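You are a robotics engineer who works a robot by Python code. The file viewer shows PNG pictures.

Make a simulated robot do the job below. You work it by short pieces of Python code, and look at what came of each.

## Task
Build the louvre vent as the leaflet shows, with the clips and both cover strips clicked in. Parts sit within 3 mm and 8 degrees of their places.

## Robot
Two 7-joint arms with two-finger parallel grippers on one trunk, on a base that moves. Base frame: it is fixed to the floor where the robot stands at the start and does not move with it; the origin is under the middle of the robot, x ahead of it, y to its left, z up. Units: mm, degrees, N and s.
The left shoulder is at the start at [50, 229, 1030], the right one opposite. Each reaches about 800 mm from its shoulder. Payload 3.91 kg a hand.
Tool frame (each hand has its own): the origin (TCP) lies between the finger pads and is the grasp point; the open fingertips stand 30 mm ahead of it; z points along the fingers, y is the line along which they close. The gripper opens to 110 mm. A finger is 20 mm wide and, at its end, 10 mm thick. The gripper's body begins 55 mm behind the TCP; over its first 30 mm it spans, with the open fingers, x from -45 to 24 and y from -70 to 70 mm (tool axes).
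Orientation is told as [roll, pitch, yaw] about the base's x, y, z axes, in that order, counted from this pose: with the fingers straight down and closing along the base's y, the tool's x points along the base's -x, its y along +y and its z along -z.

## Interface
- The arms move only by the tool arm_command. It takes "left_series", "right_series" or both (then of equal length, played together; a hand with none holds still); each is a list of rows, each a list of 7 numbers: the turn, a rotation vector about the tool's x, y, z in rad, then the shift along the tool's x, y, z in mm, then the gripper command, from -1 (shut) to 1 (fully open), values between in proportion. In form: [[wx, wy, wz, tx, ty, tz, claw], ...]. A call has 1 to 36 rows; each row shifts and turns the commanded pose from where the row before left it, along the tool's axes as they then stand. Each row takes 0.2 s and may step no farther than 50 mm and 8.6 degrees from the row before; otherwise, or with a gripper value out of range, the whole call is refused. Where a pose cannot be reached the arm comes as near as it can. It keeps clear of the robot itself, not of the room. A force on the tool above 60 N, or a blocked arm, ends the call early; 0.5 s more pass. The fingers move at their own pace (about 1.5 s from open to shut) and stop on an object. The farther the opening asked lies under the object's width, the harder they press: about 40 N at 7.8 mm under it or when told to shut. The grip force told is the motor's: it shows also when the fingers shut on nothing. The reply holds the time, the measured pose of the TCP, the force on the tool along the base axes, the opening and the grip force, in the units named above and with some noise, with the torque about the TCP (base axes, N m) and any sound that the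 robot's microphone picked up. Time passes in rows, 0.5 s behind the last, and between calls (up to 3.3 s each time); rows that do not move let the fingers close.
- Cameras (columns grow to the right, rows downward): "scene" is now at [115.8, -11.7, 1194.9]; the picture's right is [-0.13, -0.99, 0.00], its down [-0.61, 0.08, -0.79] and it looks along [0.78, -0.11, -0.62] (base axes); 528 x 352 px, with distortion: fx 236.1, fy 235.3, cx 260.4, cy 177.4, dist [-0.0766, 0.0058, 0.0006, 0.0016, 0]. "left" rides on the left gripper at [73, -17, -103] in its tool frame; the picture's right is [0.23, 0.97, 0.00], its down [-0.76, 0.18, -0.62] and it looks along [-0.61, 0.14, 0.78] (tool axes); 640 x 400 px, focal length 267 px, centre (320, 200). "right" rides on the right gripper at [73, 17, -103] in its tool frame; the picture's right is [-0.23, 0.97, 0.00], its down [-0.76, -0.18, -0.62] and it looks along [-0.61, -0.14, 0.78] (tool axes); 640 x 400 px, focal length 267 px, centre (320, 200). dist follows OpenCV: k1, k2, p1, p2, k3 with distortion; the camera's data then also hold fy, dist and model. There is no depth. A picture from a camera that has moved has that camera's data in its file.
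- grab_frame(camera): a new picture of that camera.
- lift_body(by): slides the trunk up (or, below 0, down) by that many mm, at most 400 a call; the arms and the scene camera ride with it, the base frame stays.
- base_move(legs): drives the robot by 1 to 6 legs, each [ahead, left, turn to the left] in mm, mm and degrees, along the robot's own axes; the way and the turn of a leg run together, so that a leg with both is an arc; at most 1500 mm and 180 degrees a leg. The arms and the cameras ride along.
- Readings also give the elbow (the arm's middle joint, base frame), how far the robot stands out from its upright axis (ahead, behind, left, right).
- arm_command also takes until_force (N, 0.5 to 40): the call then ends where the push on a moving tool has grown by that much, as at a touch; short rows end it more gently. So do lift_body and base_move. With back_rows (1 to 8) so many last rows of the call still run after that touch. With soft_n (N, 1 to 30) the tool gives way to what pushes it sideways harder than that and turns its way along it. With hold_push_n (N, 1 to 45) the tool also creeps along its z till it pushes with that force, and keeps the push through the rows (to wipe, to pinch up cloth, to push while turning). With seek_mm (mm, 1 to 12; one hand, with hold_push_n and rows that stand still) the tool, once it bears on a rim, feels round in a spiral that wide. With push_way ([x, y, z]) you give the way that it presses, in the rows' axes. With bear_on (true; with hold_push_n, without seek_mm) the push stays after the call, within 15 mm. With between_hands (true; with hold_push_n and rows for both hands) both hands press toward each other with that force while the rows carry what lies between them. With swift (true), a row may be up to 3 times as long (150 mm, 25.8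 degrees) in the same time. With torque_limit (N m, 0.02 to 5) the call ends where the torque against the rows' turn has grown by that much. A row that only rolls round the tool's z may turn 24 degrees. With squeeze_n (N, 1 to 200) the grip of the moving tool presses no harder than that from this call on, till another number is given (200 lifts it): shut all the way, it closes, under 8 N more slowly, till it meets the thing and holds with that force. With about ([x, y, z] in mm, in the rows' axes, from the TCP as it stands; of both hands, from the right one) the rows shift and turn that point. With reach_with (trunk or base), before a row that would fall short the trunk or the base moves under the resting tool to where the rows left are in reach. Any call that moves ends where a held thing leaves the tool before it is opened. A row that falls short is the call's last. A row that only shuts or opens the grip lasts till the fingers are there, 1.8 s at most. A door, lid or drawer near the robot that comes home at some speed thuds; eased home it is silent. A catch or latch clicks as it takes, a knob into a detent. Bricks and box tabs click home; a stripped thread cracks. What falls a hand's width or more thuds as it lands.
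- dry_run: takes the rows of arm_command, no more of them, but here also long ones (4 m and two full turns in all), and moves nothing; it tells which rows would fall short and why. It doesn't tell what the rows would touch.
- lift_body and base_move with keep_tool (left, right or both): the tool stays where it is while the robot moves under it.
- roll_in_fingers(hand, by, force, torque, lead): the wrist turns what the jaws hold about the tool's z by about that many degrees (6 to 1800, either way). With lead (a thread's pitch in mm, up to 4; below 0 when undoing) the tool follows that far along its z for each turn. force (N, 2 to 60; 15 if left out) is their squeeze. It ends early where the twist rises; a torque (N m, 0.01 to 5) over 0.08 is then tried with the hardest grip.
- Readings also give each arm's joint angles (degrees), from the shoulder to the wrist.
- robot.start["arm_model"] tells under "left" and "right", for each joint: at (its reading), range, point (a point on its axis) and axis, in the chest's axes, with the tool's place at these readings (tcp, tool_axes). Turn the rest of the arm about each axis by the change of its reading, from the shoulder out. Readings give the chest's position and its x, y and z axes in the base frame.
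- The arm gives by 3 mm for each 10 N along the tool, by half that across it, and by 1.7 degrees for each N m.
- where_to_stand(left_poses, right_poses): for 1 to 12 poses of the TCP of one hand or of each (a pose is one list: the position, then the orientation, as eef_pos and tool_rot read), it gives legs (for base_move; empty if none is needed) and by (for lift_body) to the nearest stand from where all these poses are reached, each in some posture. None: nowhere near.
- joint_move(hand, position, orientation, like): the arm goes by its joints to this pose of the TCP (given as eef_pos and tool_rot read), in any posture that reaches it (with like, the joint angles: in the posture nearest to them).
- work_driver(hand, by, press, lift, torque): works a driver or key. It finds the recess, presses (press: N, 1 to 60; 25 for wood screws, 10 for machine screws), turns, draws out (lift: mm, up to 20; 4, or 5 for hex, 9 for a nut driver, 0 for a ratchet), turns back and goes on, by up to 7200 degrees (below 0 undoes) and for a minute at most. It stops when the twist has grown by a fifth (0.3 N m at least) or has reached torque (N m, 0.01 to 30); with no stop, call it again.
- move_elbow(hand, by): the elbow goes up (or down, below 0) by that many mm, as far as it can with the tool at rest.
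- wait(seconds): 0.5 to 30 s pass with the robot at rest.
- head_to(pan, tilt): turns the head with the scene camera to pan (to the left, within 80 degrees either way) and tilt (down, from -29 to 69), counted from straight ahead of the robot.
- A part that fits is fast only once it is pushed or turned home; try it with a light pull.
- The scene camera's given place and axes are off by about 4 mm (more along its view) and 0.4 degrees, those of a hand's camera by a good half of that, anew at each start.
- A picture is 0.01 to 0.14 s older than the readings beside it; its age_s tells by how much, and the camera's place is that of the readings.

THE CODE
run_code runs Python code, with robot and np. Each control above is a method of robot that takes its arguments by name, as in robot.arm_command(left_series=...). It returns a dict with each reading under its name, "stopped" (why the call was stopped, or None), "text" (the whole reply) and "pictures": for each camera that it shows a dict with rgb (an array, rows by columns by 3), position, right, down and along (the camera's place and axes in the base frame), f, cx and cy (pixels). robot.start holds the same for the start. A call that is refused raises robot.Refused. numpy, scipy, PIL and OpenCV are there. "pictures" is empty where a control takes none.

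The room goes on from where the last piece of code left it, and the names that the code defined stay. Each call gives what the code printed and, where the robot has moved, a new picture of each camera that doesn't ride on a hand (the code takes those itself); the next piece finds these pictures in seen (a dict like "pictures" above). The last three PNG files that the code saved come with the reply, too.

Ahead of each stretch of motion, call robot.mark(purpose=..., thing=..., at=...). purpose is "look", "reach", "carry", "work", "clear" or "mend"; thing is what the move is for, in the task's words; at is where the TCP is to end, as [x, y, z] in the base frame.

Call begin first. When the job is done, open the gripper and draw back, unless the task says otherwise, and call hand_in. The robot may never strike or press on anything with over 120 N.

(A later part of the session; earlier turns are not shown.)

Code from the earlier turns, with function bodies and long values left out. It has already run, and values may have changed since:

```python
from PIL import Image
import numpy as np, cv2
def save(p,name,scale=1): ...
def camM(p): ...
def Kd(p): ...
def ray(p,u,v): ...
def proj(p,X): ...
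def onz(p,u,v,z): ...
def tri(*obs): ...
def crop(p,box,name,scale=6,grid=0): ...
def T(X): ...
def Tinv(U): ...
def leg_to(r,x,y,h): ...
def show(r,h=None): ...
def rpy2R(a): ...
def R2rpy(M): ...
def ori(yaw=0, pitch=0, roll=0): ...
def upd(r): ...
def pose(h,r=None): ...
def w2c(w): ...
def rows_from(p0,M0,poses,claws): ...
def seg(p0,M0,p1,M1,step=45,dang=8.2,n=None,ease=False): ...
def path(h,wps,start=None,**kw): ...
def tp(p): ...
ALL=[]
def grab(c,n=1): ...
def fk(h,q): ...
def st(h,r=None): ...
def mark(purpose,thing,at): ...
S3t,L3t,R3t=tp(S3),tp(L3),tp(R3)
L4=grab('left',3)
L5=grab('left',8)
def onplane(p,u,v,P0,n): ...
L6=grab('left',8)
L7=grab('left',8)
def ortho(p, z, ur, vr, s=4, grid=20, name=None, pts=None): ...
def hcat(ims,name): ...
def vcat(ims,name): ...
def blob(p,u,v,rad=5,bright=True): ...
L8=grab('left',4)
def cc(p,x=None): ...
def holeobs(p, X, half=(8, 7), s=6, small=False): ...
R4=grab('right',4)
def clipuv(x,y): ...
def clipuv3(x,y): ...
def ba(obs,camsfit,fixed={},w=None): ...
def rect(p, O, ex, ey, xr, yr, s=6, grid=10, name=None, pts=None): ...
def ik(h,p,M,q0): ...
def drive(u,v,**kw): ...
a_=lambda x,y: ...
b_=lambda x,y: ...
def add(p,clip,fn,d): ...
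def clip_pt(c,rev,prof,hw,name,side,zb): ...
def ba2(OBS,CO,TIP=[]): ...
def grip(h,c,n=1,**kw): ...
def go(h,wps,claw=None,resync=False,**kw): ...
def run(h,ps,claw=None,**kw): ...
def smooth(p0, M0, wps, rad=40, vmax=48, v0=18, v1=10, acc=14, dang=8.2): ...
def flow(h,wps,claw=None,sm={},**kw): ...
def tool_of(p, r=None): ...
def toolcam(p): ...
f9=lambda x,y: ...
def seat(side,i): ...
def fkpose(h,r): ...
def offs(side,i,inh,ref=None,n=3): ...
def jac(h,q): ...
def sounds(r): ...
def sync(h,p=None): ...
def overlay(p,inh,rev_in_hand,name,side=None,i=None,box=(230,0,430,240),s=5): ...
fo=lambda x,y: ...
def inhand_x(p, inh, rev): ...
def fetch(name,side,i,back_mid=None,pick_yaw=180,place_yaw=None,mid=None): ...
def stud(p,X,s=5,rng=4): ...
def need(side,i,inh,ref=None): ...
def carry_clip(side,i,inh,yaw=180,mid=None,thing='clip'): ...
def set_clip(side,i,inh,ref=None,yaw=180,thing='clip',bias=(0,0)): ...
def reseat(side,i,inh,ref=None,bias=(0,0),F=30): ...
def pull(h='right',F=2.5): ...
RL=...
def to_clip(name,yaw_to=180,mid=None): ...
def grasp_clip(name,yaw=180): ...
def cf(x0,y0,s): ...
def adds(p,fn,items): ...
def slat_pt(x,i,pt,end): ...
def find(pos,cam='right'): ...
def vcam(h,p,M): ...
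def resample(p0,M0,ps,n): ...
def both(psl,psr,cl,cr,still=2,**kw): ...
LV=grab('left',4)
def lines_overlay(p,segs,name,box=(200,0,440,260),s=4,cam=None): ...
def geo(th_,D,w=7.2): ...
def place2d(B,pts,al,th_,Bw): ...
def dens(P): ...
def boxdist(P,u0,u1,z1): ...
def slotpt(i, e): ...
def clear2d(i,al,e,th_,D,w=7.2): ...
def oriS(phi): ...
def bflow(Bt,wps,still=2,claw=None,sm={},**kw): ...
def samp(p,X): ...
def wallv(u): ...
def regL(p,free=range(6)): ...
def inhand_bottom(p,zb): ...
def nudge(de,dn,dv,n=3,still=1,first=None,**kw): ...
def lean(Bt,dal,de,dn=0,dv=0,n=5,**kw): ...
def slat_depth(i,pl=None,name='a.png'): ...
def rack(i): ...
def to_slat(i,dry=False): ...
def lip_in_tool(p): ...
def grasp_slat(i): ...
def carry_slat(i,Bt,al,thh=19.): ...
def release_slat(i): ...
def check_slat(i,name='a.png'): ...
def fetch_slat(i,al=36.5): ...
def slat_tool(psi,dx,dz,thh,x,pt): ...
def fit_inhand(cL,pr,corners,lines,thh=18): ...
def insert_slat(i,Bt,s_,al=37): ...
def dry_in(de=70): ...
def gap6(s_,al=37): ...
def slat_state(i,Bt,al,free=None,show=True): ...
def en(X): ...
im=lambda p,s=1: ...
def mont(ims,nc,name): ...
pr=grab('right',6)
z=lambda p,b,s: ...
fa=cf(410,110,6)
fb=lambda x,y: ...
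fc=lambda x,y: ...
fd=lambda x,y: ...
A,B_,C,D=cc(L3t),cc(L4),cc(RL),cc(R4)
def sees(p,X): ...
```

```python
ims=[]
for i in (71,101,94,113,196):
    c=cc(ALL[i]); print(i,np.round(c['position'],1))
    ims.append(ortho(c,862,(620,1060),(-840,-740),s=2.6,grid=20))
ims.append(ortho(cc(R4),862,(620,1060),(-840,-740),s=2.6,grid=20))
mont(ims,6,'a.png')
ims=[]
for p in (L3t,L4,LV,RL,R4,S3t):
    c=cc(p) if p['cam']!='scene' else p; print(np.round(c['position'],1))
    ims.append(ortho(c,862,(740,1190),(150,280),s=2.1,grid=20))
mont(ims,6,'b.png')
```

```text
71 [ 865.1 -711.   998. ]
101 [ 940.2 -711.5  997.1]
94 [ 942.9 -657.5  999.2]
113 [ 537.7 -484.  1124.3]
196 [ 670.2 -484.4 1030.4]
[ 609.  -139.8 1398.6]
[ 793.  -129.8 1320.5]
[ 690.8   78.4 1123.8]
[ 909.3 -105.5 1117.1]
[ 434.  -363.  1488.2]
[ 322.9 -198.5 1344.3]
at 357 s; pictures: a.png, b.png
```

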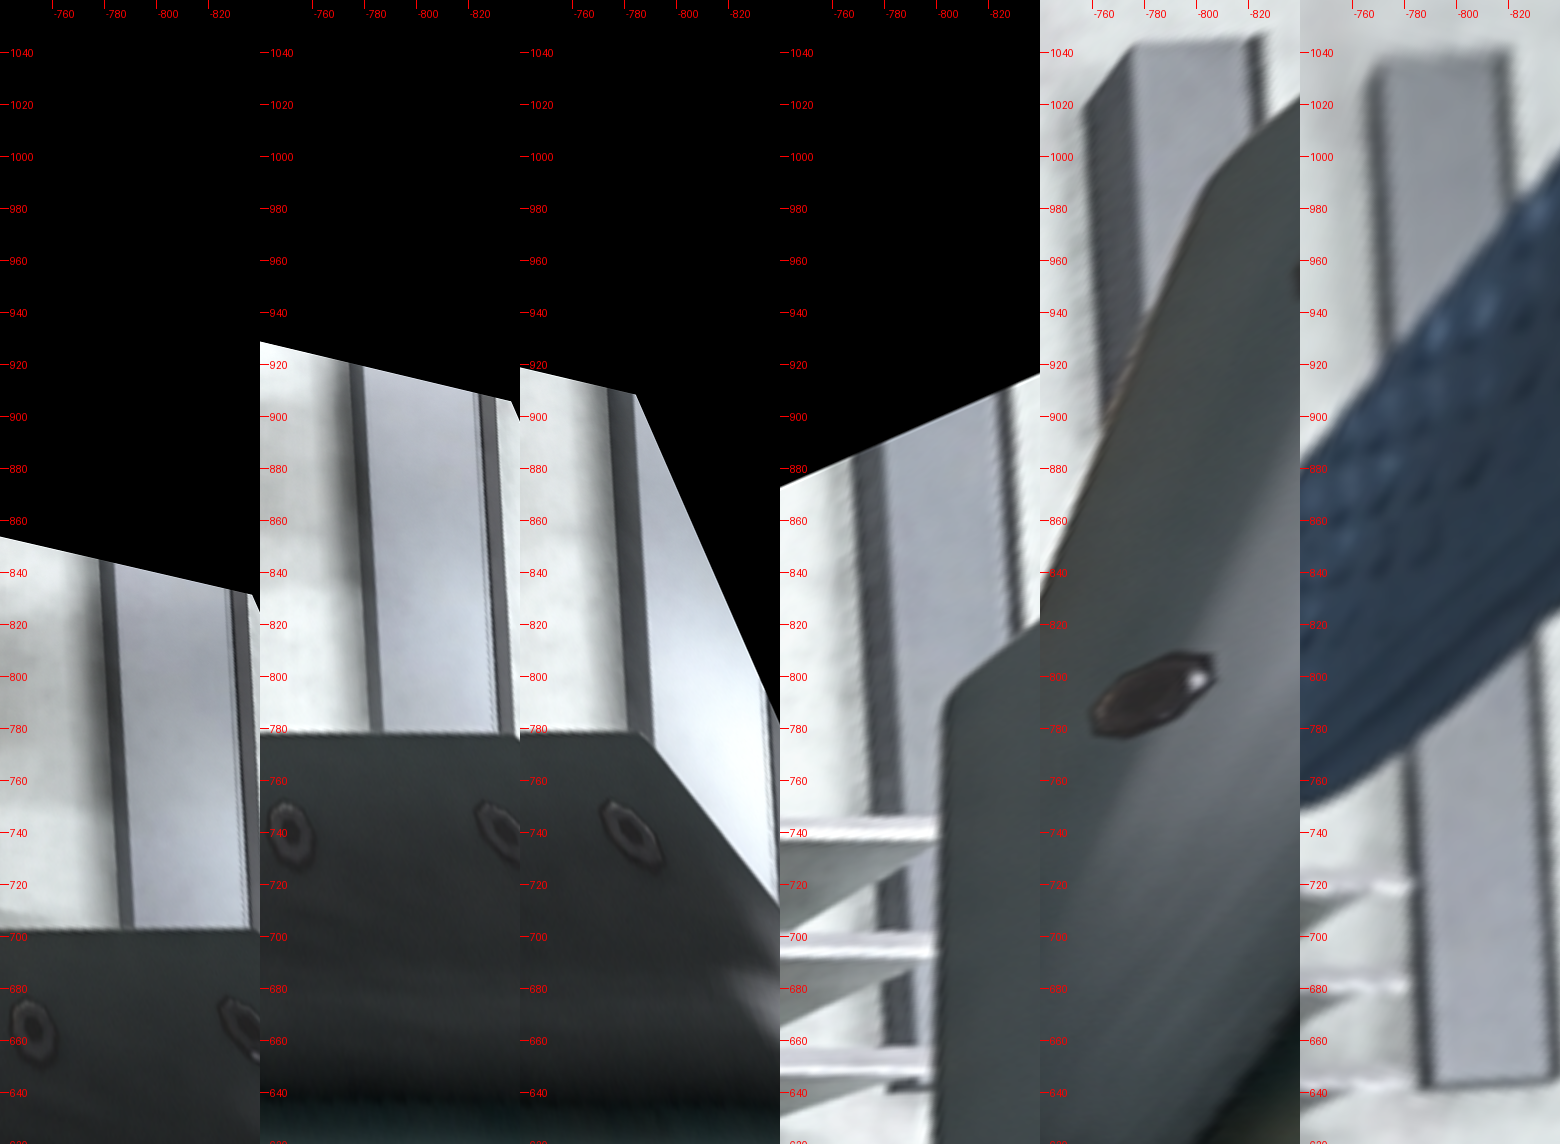

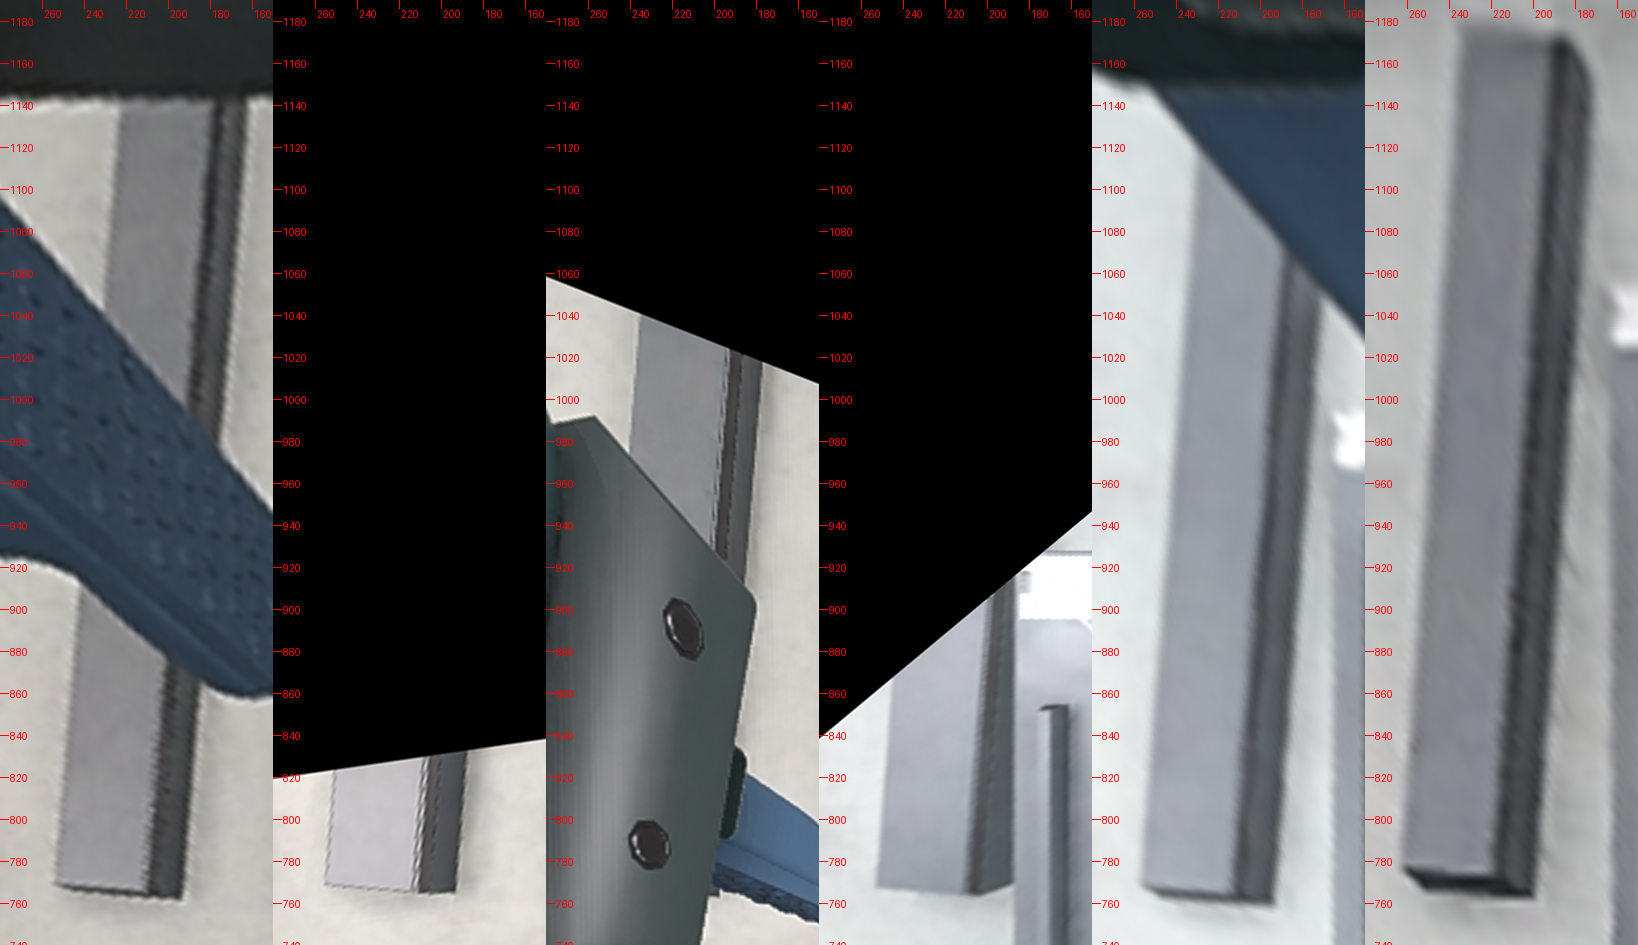

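```python
cand=[p for p in ALL if p['cam']=='right' and p['id']>170 and p['position'][1]>-100]
for p in cand: print(p['id'],np.round(p['position']),end=' | ')
pA=[p for p in cand if p['id']<196][-1]; pB=cand[-1]
rot=lambda p,b,s:Image.fromarray(p['rgb']).crop(b).rotate(90,expand=True).resize((int((b[3]-b[1])*s),int((b[2]-b[0])*s)),Image.LANCZOS)
mont([rot(pA,(425,0,525,95),9),rot(pA,(420,150,500,215),11)],2,'a.png')
mont([rot(pB,(420,0,510,110),9),rot(pB,(415,175,485,240),12)],2,'b.png')
mont([rot(pA,(490,110,570,185),11),rot(pB,(485,135,560,205),11)],2,'c.png')
```

```text
172 [ 618.  -43. 1045.] | 174 [ 634.  -43. 1025.] | 177 [ 598.  -42. 1052.] | 180 [ 643.  -39. 1079.] | 181 [ 643.  -39. 1079.] | 183 [ 646.  -44. 1075.] | 185 [ 649.  -43. 1071.] | 187 [ 671.  -43. 1041.] | 189 [ 685.  -44. 1027.] | 192 [ 649.  -44. 1053.] | 194 [ 649.  -44. 1053.] | 198 [ 693.  -42. 1079.] | 199 [ 693.  -42. 1079.] | 201 [ 699.  -42. 1074.] | 203 [ 699.  -42. 1074.] | 205 [ 700.  -43. 1070.] | 207 [ 726.  -44. 1044.] | 209 [ 737.  -43. 1027.] | 212 [ 700.  -42. 1053.] | 214 [ 700.  -42. 1053.] |
at 357 s; pictures: a.png, b.png, c.png
```

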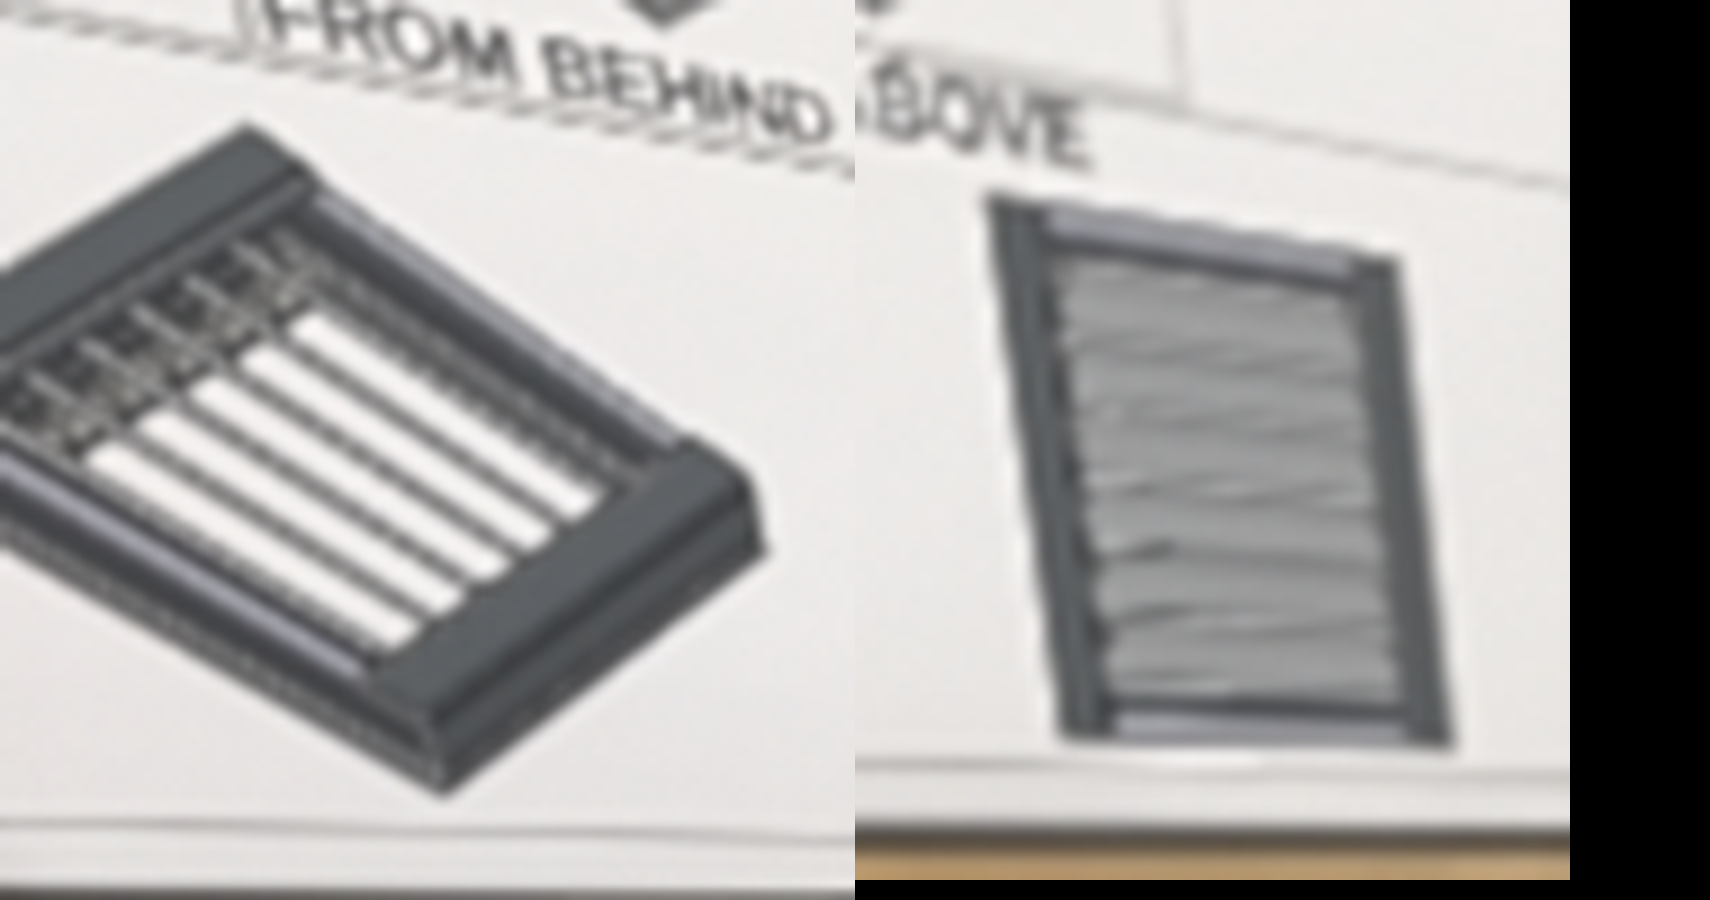

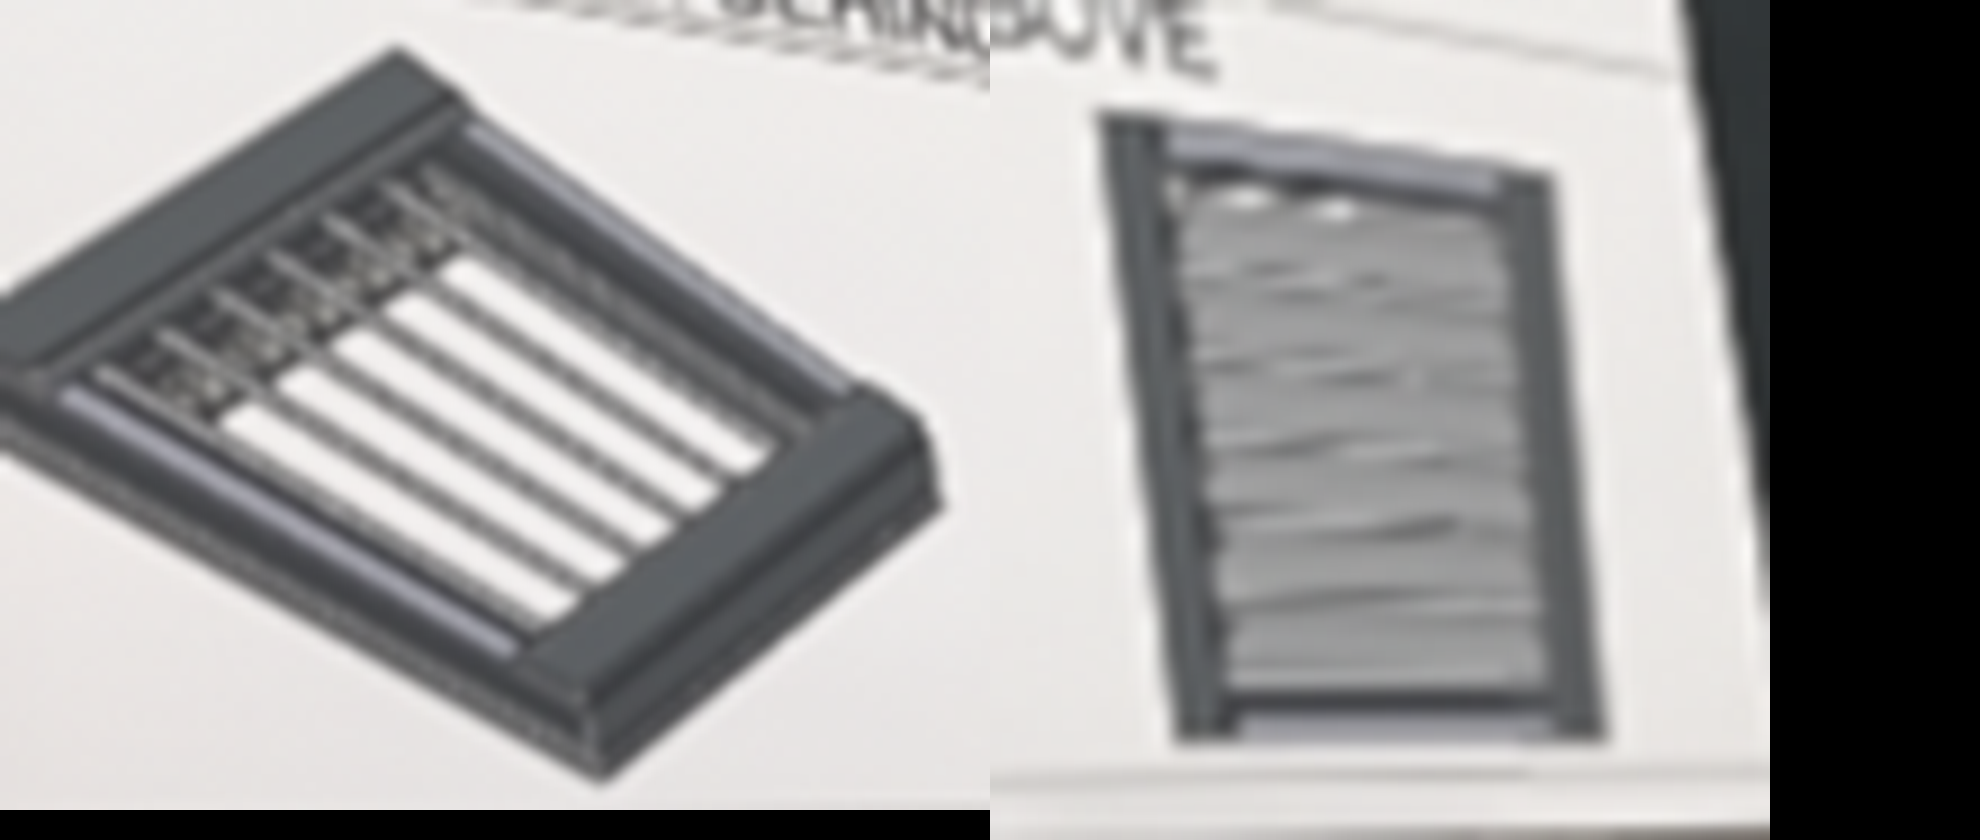

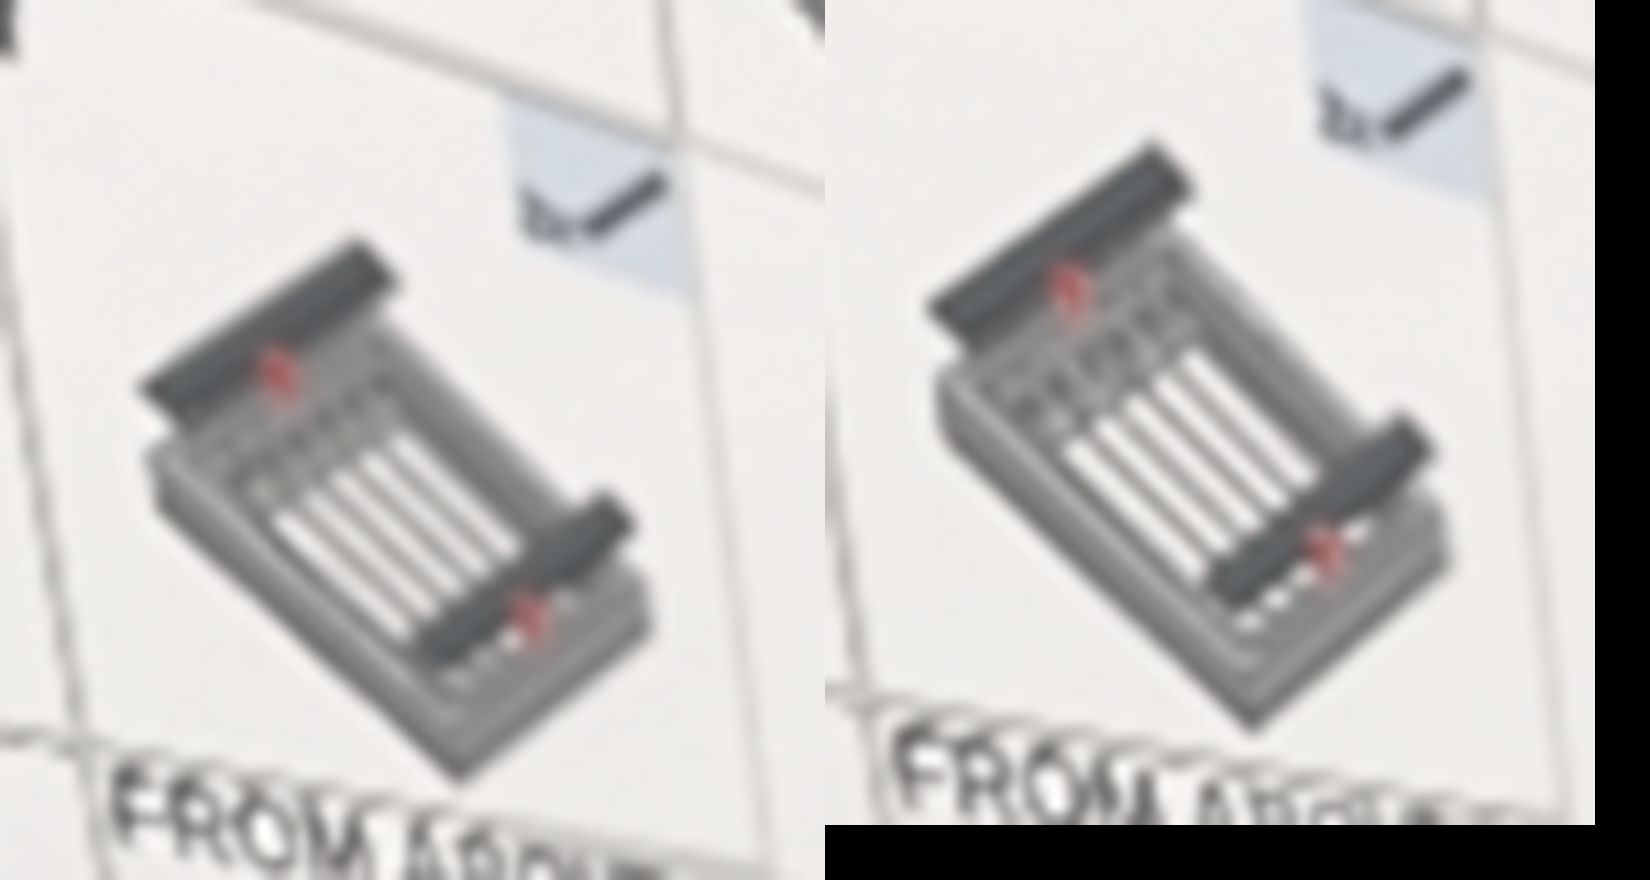

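```python
import cv2
sift=cv2.SIFT_create(contrastThreshold=0.01)
def up(p,s=3): return cv2.resize(p['rgb'],None,fx=s,fy=s,interpolation=cv2.INTER_CUBIC)
ref=pA
# homography of the reference: four corners of the top view -> square
fr=lambda X,Y:(500-Y/11-.5,150+(X-855)/11-.5)
src=np.float32([fr(985,193),fr(1398,257),fr(1455,748),fr(1060,740)]); dst=np.float32([[1100,150],[1500,150],[1500,550],[1100,550]])
H0=cv2.getPerspectiveTransform(src,dst)
R_=cv2.warpPerspective(ref['rgb'],H0,(1700,700),flags=cv2.INTER_CUBIC)
Image.fromarray(R_).save('a.png')
gref=cv2.cvtColor(up(ref),cv2.COLOR_RGB2GRAY); m=np.zeros_like(gref); m[:660,1270:]=255
k0,d0=sift.detectAndCompute(gref,m)
stack=[]
for p in ALL:
    if p['cam']!='right' or p['id']<110 or p['position'][1]<-100: continue
    g=cv2.cvtColor(up(p),cv2.COLOR_RGB2GRAY); k1,d1=sift.detectAndCompute(g,None)
    ms=[a for a,b in cv2.BFMatcher().knnMatch(d0,d1,k=2) if a.distance<.8*b.distance]
    if len(ms)<20: continue
    Hh,inl=cv2.findHomography((np.float32([k1[a.trainIdx].pt for a in ms])+.5)/3-.5,(np.float32([k0[a.queryIdx].pt for a in ms])+.5)/3-.5,cv2.RANSAC,.6)
    if inl.sum()<15: continue
    stack.append((p,H0@Hh))
print(len(stack),[p['id'] for p,_ in stack])
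ps_=grab('scene',8)
z(ps_,(110,125,200,215),10).save('b.png')
```

```text
45 [116, 118, 120, 122, 124, 126, 128, 132, 136, 137, 139, 141, 144, 147, 148, 150, 153, 155, 157, 159, 162, 165, 166, 168, 170, 172, 174, 177, 180, 181, 183, 185, 187, 189, 192, 194, 198, 199, 201, 203, 205, 207, 209, 212, 214]
at 357 s; pictures: a.png, b.png
```

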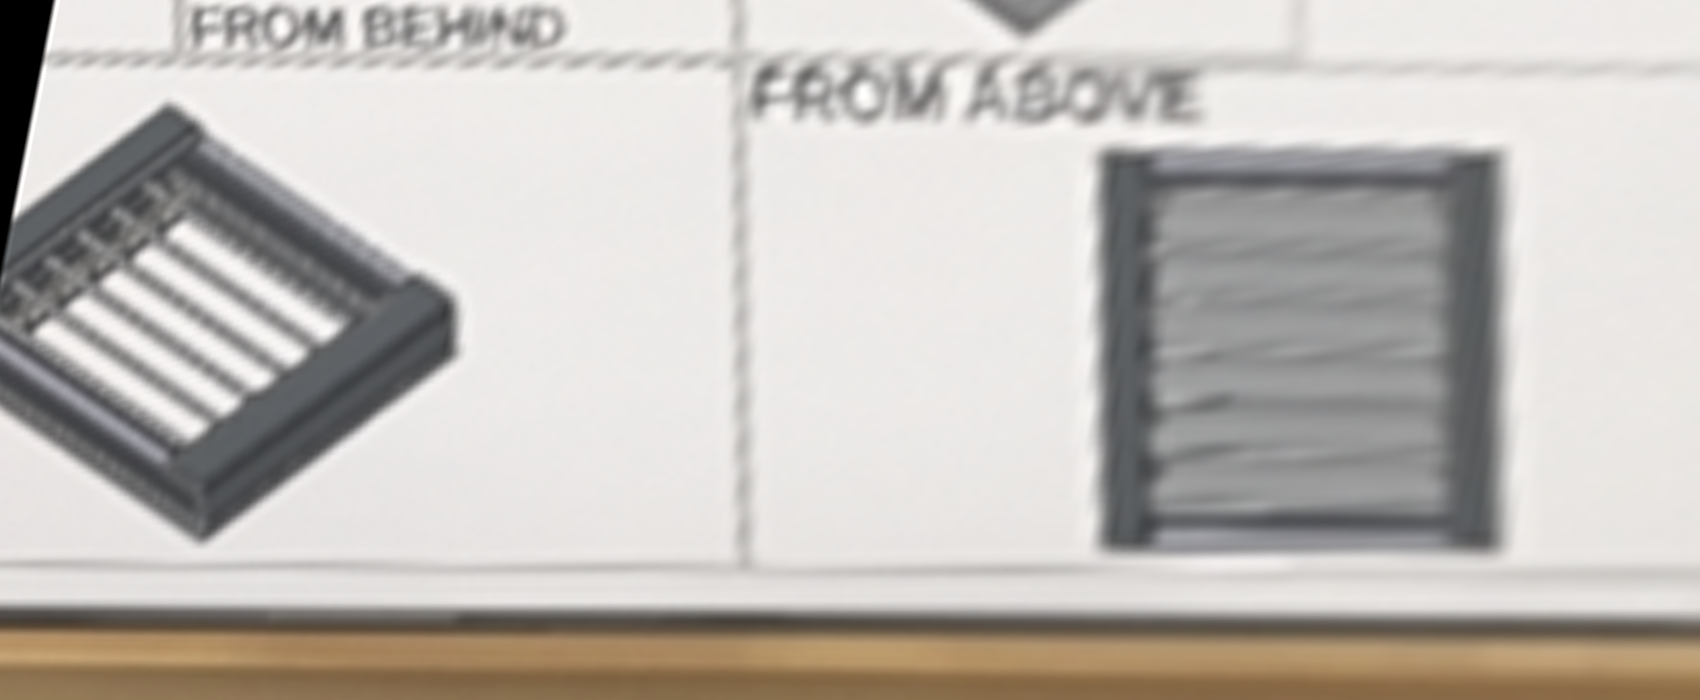

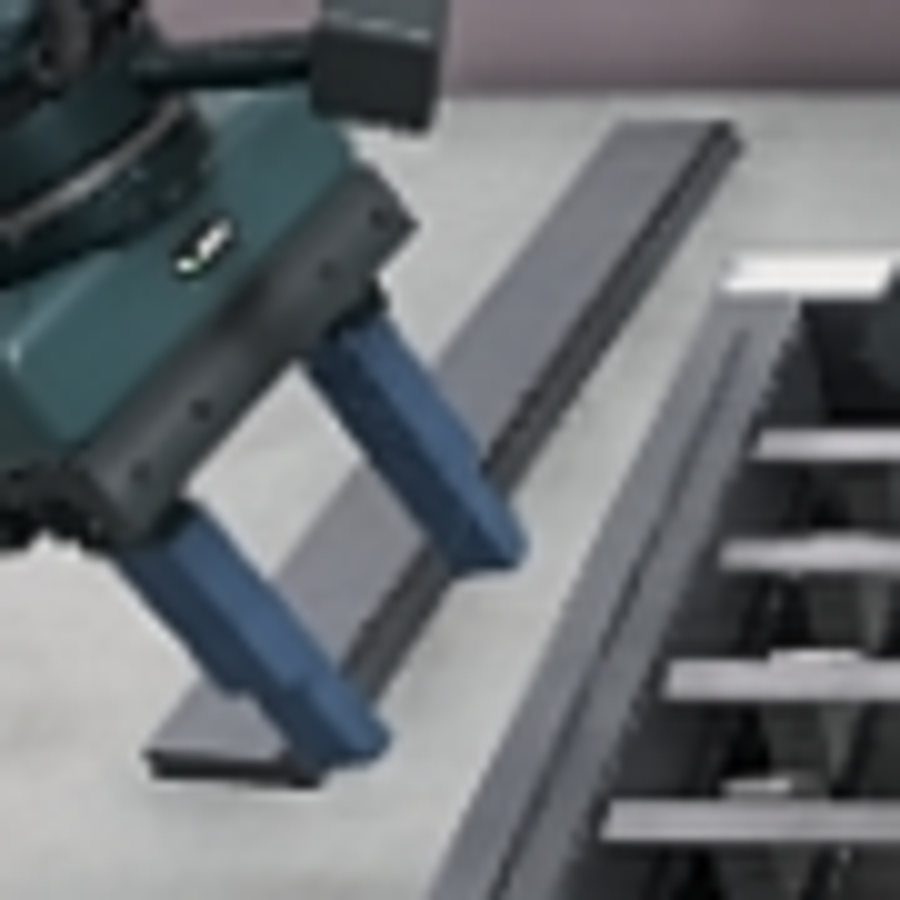

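```python
def stackreg(box,ids=None,gain=(40,150)):
    x0,y0,x1,y1=box; Tm=np.array([[1,0,-x0],[0,1,-y0],[0,0,1.]]); sz=(x1-x0,y1-y0)
    W=[]
    for p,Hh in stack:
        if ids and p['id'] not in ids: continue
        w=cv2.warpPerspective(p['rgb'],Tm@Hh,sz,flags=cv2.INTER_CUBIC).astype(np.float32).mean(2)
        ok=cv2.warpPerspective(np.ones((400,640),np.uint8),Tm@Hh,sz,flags=cv2.INTER_NEAREST)
        if ok.mean()>.97: W.append((p,Tm@Hh,w))
    r0=np.median([w for _,_,w in W],0).astype(np.float32); out=[]
    for it in range(2):
        out=[]
        for p,Hh,w in W:
            try:
                rho,A=cv2.findTransformECC(r0,w,np.eye(3,dtype=np.float32),cv2.MOTION_HOMOGRAPHY,(3,60,1e-5),None,7)
            except cv2.error: continue
            if rho<.97: continue
            w2=cv2.warpPerspective(p['rgb'].astype(np.float32).mean(2),np.linalg.inv(A)@Hh,sz,flags=cv2.INTER_CUBIC)
            k=np.polyfit(w2.ravel(),r0.ravel(),1); out.append(np.polyval(k,w2).astype(np.float32))
        r0=np.mean(out,0).astype(np.float32)
    print(len(out)); return r0
a=stackreg((1060,130,1540,570)); b=stackreg((-120,90,480,560))
sh=lambda a:a+1.2*(a-cv2.GaussianBlur(a,(0,0),5))
g=lambda a:Image.fromarray(np.clip((sh(a)-45)*255/90,0,255).astype(np.uint8)).resize((int(a.shape[1]*1.5),int(a.shape[0]*1.5)),Image.BICUBIC)
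mont([g(a),g(b)],2,'a.png')
print(np.round(a[80:360].mean(0)[30:120:3])); print(np.round(a[80:360].mean(0)[450:360:-3]))
```

```text
43
numpy/_core/fromnumeric.py:3860: RuntimeWarning: Mean of empty slice.
  return _methods._mean(a, axis=axis, dtype=dtype,
numpy/_core/_methods.py:144: RuntimeWarning: invalid value encountered in scalar divide
  ret = ret.dtype.type(ret / rcount)
0
Traceback (most recent call last):
  File "code119", line 24, in <module>
    mont([g(a),g(b)],2,'a.png')
               ~^^^
  File "code119", line 23, in <lambda>
    g=lambda a:Image.fromarray(np.clip((sh(a)-45)*255/90,0,255).astype(np.uint8)).resize((int(a.shape[1]*1.5),int(a.shape[0]*1.5)),Image.BICUBIC)
                                        ~~^^^
  File "code119", line 22, in <lambda>
    sh=lambda a:a+1.2*(a-cv2.GaussianBlur(a,(0,0),5))
                         ~~~~~~~~~~~~~~~~^^^^^^^^^^^
cv2.error: OpenCV(4.12.0) :-1: error: (-5:Bad argument) in function 'GaussianBlur'
> Overload resolution failed:
>  - src is not a numpy array, neither a scalar
>  - Expected Ptr<cv::UMat> for argument 'src'
at 357 s; pictures: none, as the robot has not moved
```

```python
b=stackreg((60,90,480,560))
mont([g(a),g(b)],2,'a.png')
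print(np.round(a[80:360].mean(0)[30:120:3])); print(np.round(a[80:360].mean(0)[450:360:-3]))
```

```text
28
[221. 206. 187. 165. 143. 124. 109.  98.  93.  91.  93.  94.  95.  95.
  93.  92.  90.  89.  90.  94. 101. 110. 120. 128. 136. 142. 146. 148.
 150. 150.]
[212. 199. 184. 168. 150. 134. 120. 108. 100.  94.  92.  91.  91.  92.
  92.  93.  95.  97. 100. 104. 109. 116. 123. 129. 135. 141. 144. 147.
 149. 149.]
at 357 s; pictures: a.png
```

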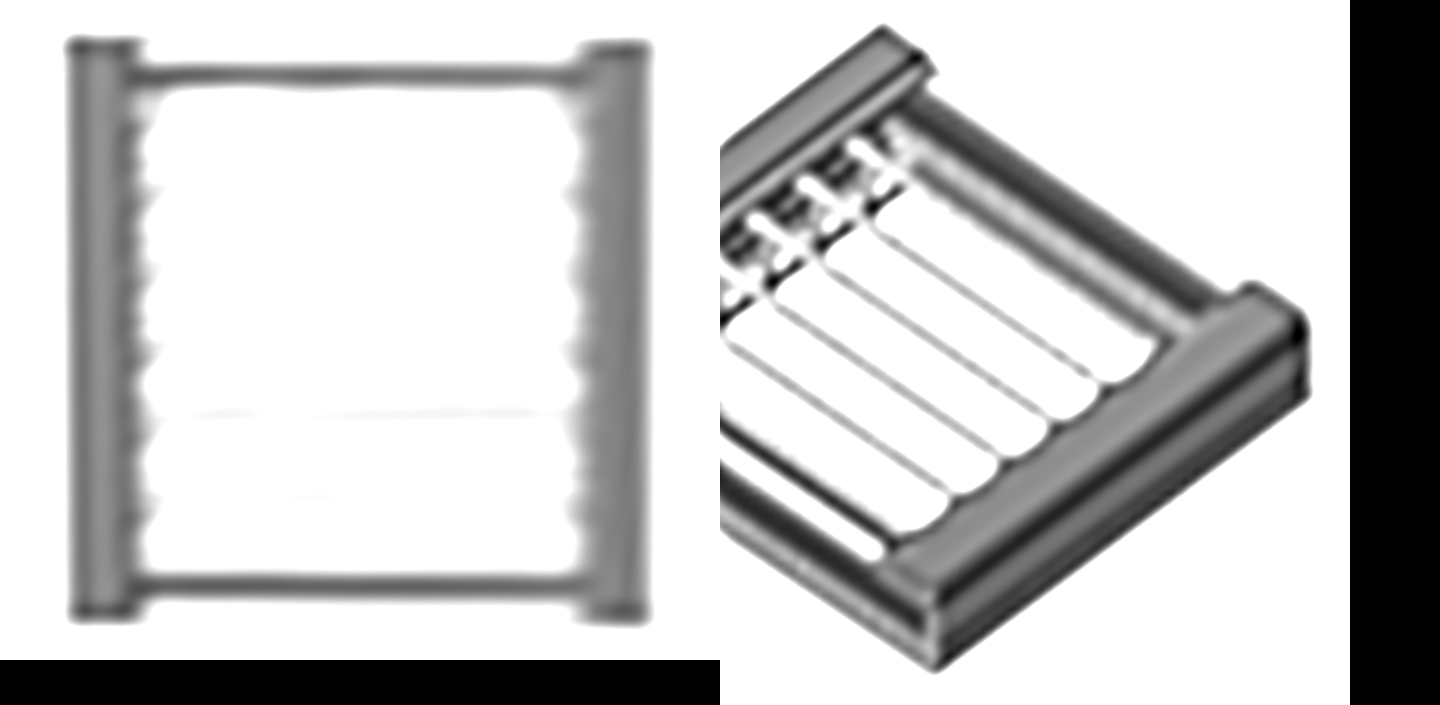

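```python
pics={k:v for k,v in globals().items() if isinstance(v,dict) and 'rgb' in v and 'position' in v}
print({k:(v.get('id'),v.get('cam'),np.round(v['position']).tolist(),np.round(v['along'],2).tolist()) for k,v in pics.items()})
for p in ALL[:40]: print(p['id'],p['cam'],np.round(p['position']),np.round(p['along'],2))
```

```text
{'c': (None, 'scene', [323.0, -198.0, 1344.0], [0.79, 0.0, -0.61]), 'S': (None, None, [116.0, -12.0, 1195.0], [0.78, -0.11, -0.62]), 'R': (None, None, [229.0, -163.0, 1342.0], [0.61, -0.14, -0.78]), 'S2': (None, None, [89.0, -0.0, 1158.0], [0.41, -0.0, -0.91]), 'S3': (None, None, [371.0, -79.0, 1344.0], [0.74, 0.26, -0.61]), 'L3': (None, None, [621.0, 69.0, 1394.0], [0.52, 0.34, -0.78]), 'R3': (None, None, [531.0, -194.0, 1490.0], [0.62, 0.07, -0.78]), 'S3t': (None, 'scene', [323.0, -198.0, 1344.0], [0.79, 0.0, -0.61]), 'L3t': (None, 'left', [608.0, -142.0, 1394.0], [0.61, 0.14, -0.78]), 'R3t': (None, 'right', [436.0, -360.0, 1490.0], [0.61, -0.14, -0.78]), 'L4': (0, 'left', [795.0, -128.0, 1316.0], [-0.44, -0.09, -0.89]), 'L5': (2, 'left', [904.0, -185.0, 1204.0], [0.64, -0.14, -0.76]), 'L6': (3, 'left', [901.0, -162.0, 1168.0], [0.47, -0.14, -0.87]), 'L7': (4, 'left', [888.0, -223.0, 1152.0], [0.21, -0.14, -0.97]), 'A': (None, 'left', [609.0, -140.0, 1399.0], [0.6, 0.15, -0.78]), 'C': (68, 'right', [909.0, -106.0, 1117.0], [-0.61, 0.15, -0.78]), 'L8': (5, 'left', [885.0, -206.0, 1158.0], [-0.53, -0.15, -0.83]), 'L9': (6, 'left', [804.0, 6.0, 1152.0], [-0.61, -0.14, -0.78]), 'L10': (7, 'left', [680.0, 264.0, 1192.0], [-0.64, -0.58, -0.51]), 'p': (214, 'right', [700.0, -42.0, 1053.0], [0.56, -0.6, -0.57]), 'R4': (8, 'right', [436.0, -361.0, 1491.0], [0.61, -0.14, -0.78]), 'S4': (9, 'scene', [324.0, -199.0, 1345.0], [0.79, 0.0, -0.61]), 'St':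 (None, 'scene', [105.0, -50.0, 1195.0], [0.7, -0.36, -0.62]), 'R5': (10, 'right', [708.0, -197.0, 1231.0], [-0.15, -0.61, -0.78]), 'R6': (11, 'right', [864.0, -432.0, 1067.0], [-0.61, 0.14, -0.78]), 'R7': (12, 'right', [864.0, -431.0, 1002.0], [-0.6, 0.14, -0.79]), 'R8': (13, 'right', [864.0, -431.0, 1002.0], [-0.6, 0.14, -0.79]), 'R9': (14, 'right', [862.0, -432.0, 1060.0], [-0.61, 0.14, -0.78]), 'S5': (15, 'scene', [408.0, -12.0, 1345.0], [0.79, 0.0, -0.61]), 'c5': (2, 'left', [899.0, -187.0, 1204.0], [0.64, -0.14, -0.76]), 'c6': (3, 'left', [897.0, -165.0, 1169.0], [0.47, -0.15, -0.87]), 'c7': (4, 'left', [885.0, -225.0, 1154.0], [0.21, -0.14, -0.97]), 'D': (8, 'right', [434.0, -363.0, 1488.0], [0.61, -0.14, -0.78]), 'tc': (115, 'right', [75.0, 15.0, -100.0], [-0.61, -0.15, 0.78]), 'R10': (17, 'right', [674.0, 21.0, 1040.0], [-0.61, 0.14, -0.78]), 'R11': (21, 'right', [675.0, 21.0, 1040.0], [-0.61, 0.14, -0.78]), 'sc': (154, 'scene', [268.0, -151.0, 1340.0], [0.79, -0.0, -0.61]), 'R12': (22, 'right', [677.0, 26.0, 1025.0], [-0.61, 0.14, -0.78]), 'p1': (100, 'right', [939.0, -713.0, 1000.0], [-0.61, 0.14, -0.78]), 'p2': (101, 'right', [939.0, -713.0, 1000.0], [-0.61, 0.14, -0.78]), 'RL': (68, 'right', [908.0, -107.0, 1120.0], [-0.6, 0.14, -0.78]), 'RF5': (101, 'right', [939.0, -713.0, 1000.0], [-0.61, 0.14, -0.78]), 'Sx': (106, 'scene', [405.0, -241.0, 1343.0], [0.79, 0.0, -0.61]), 'RS1': (107, 'right', [627.0, -290.0, 1111.0], [-0.14, -0.61, -0.78]), 'SS1': (108, 'scene', [268.0, -151.0, 1343.0], [0.79, -0.0, -0.61]), 'PL5': (59, 'right', [933.0, 13.0, 1045.0], [-0.61, 0.14, -0.78]), 'PR5': (102, 'right', [936.0, -284.0, 1046.0], [-0.61, 0.14, -0.78]), 'LV': (109, 'left', [693.0, 76.0, 1120.0], [-0.01, 0.35, -0.94]), 'RS2': (110, 'right', [536.0, -487.0, 1079.0], [-0.13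, -0.6, -0.79]), 'RS3': (111, 'right', [536.0, -487.0, 1037.0], [-0.13, -0.61, -0.79]), 'RS4': (112, 'right', [537.0, -487.0, 1038.0], [-0.12, -0.61, -0.79]), 'RS5': (113, 'right', [539.0, -486.0, 1127.0], [-0.13, -0.61, -0.78]), 'SS2': (114, 'scene', [268.0, -152.0, 1343.0], [0.79, -0.0, -0.61]), 'RS6': (115, 'right', [539.0, -486.0, 1127.0], [-0.13, -0.61, -0.79]), 'PR': (116, 'right', [451.0, -45.0, 1094.0], [0.48, -0.61, -0.63]), 'PLf': (117, 'left', [693.0, 77.0, 1120.0], [-0.01, 0.35, -0.94]), 'cL': (152, 'left', [690.0, 77.0, 1124.0], [-0.02, 0.35, -0.94]), 'pl': (202, 'left', [693.0, 77.0, 1120.0], [-0.01, 0.35, -0.94]), 'pl2': (131, 'left', [693.0, 77.0, 1120.0], [-0.01, 0.35, -0.94]), 'pr': (214, 'right', [700.0, -42.0, 1053.0], [0.56, -0.6, -0.57]), 'ps_': (215, 'scene', [268.0, -151.0, 1344.0], [0.79, -0.0, -0.61]), 'B_': (0, 'left', [793.0, -130.0, 1320.0], [-0.43, -0.09, -0.9]), 'pA': (194, 'right', [649.0, -44.0, 1053.0], [0.56, -0.61, -0.56]), 'pB': (214, 'right', [700.0, -42.0, 1053.0], [0.56, -0.6, -0.57]), 'ref': (194, 'right', [649.0, -44.0, 1053.0], [0.56, -0.61, -0.56])}
0 left [ 795. -128. 1316.] [-0.44 -0.09 -0.89]
1 left [ 904. -185. 1204.] [ 0.64 -0.14 -0.76]
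2 left [ 904. -185. 1204.] [ 0.64 -0.14 -0.76]
3 left [ 901. -162. 1168.] [ 0.47 -0.14 -0.87]
4 left [ 888. -223. 1152.] [ 0.21 -0.14 -0.97]
5 left [ 885. -206. 1158.] [-0.53 -0.15 -0.83]
6 left [ 804.    6. 1152.] [-0.61 -0.14 -0.78]
7 left [ 680.  264. 1192.] [-0.64 -0.58 -0.51]
8 right [ 436. -361. 1491.] [ 0.61 -0.14 -0.78]
9 scene [ 324. -199. 1345.] [ 0.79  0.   -0.61]
10 right [ 708. -197. 1231.] [-0.15 -0.61 -0.78]
11 right [ 864. -432. 1067.] [-0.61  0.14 -0.78]
12 right [ 864. -431. 1002.] [-0.6   0.14 -0.79]
13 right [ 864. -431. 1002.] [-0.6   0.14 -0.79]
14 right [ 862. -432. 1060.] [-0.61  0.14 -0.78]
15 scene [ 408.  -12. 1345.] [ 0.79  0.   -0.61]
16 left [ 764.  451. 1191.] [-0.64 -0.58 -0.51]
17 right [ 674.   21. 1040.] [-0.61  0.14 -0.78]
18 right [ 675.   21. 1040.] [-0.61  0.14 -0.78]
19 right [ 675.   21. 1040.] [-0.61  0.14 -0.78]
20 right [ 675.   21. 1040.] [-0.61  0.14 -0.78]
21 right [ 675.   21. 1040.] [-0.61  0.14 -0.78]
22 right [ 677.   26. 1025.] [-0.61  0.14 -0.78]
23 right [ 677.   26. 1025.] [-0.61  0.14 -0.78]
24 right [ 679.   25. 1026.] [-0.61  0.14 -0.78]
25 right [ 679.   25. 1026.] [-0.61  0.14 -0.78]
26 right [ 679.   25. 1026.] [-0.61  0.14 -0.78]
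27 right [ 677.   23. 1027.] [-0.61  0.14 -0.78]
28 right [ 679.   23. 1021.] [-0.61  0.14 -0.78]
29 right [ 864. -491.  995.] [-0.61  0.15 -0.78]
30 right [ 864. -491.  995.] [-0.61  0.15 -0.78]
31 right [ 864. -488. 1000.] [-0.61  0.15 -0.78]
32 right [ 580.   56. 1047.] [ 0.61 -0.15 -0.78]
33 right [ 580.   56. 1047.] [ 0.61 -0.15 -0.78]
34 right [ 578.   56. 1029.] [ 0.61 -0.14 -0.78]
35 right [ 581.   56. 1019.] [ 0.61 -0.15 -0.78]
36 right [ 580.   57. 1021.] [ 0.61 -0.15 -0.78]
37 right [ 580.   57. 1027.] [ 0.61 -0.14 -0.78]
38 right [ 581.   58. 1020.] [ 0.61 -0.15 -0.78]
39 right [ 939. -433. 1003.] [-0.61  0.14 -0.78]
at 357 s; pictures: none, as the robot has not moved
```

```python
mont([im(p,1.2) for p in (L5,L6,L7,L8)],2,'a.png')
```

```text
at 357 s; pictures: a.png
```

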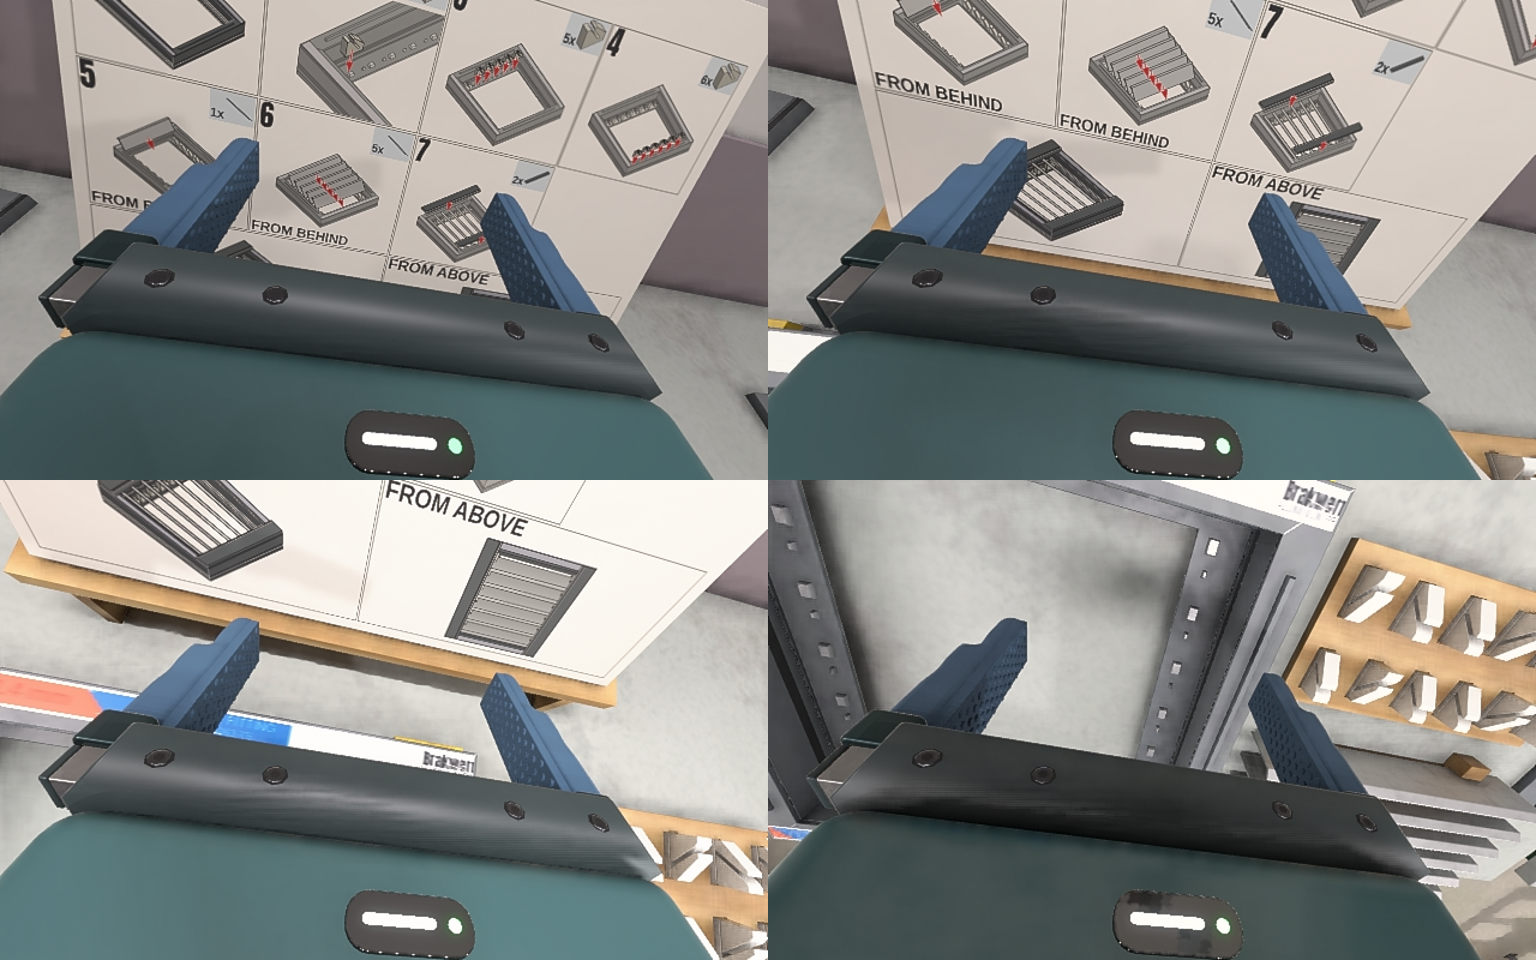

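```python
def enh(a,lo=20,hi=130): return Image.fromarray(np.clip((np.asarray(a,float)-lo)*255/(hi-lo),0,255).astype(np.uint8))
src=np.float32([(488/1.2,58/1.2),(597/1.2,88/1.2),(531/1.2,177/1.2),(444/1.2,155/1.2)])-.5; dst=np.float32([[50,50],[850,50],[850,850],[50,850]])
R_=cv2.warpPerspective(L7['rgb'],cv2.getPerspectiveTransform(src,dst),(900,900),flags=cv2.INTER_CUBIC)
mont([enh(R_),enh(z(L7,(80,0,245,90),5.4))],2,'a.png')
print(np.round(R_[200:700].mean((0,2))[40:190:5])); print(np.round(R_[200:700].mean((0,2))[860:710:-5]))
mont([enh(z(L6,(195,110,305,205),8)),enh(z(L6,(395,55,505,150),8))],2,'b.png')
mont([enh(z(L6,(490,35,560,75),12),20,200),enh(z(L6,(430,160,520,235),10))],2,'c.png')
```

```text
[253. 232. 159.  93.  84. 102. 110. 110. 109. 108. 108. 108. 108. 108.
 108. 108. 108. 111. 114. 103.  79.  69.  98. 121. 113. 126. 161. 168.
 159. 161.]
[123.  88.  92. 105. 110. 109. 109. 108. 108. 108. 108. 108. 107. 107.
 111. 120. 122. 108.  95. 102. 116. 125. 132. 146. 160. 167. 168. 166.
 165. 166.]
at 357 s; pictures: a.png, b.png, c.png
```

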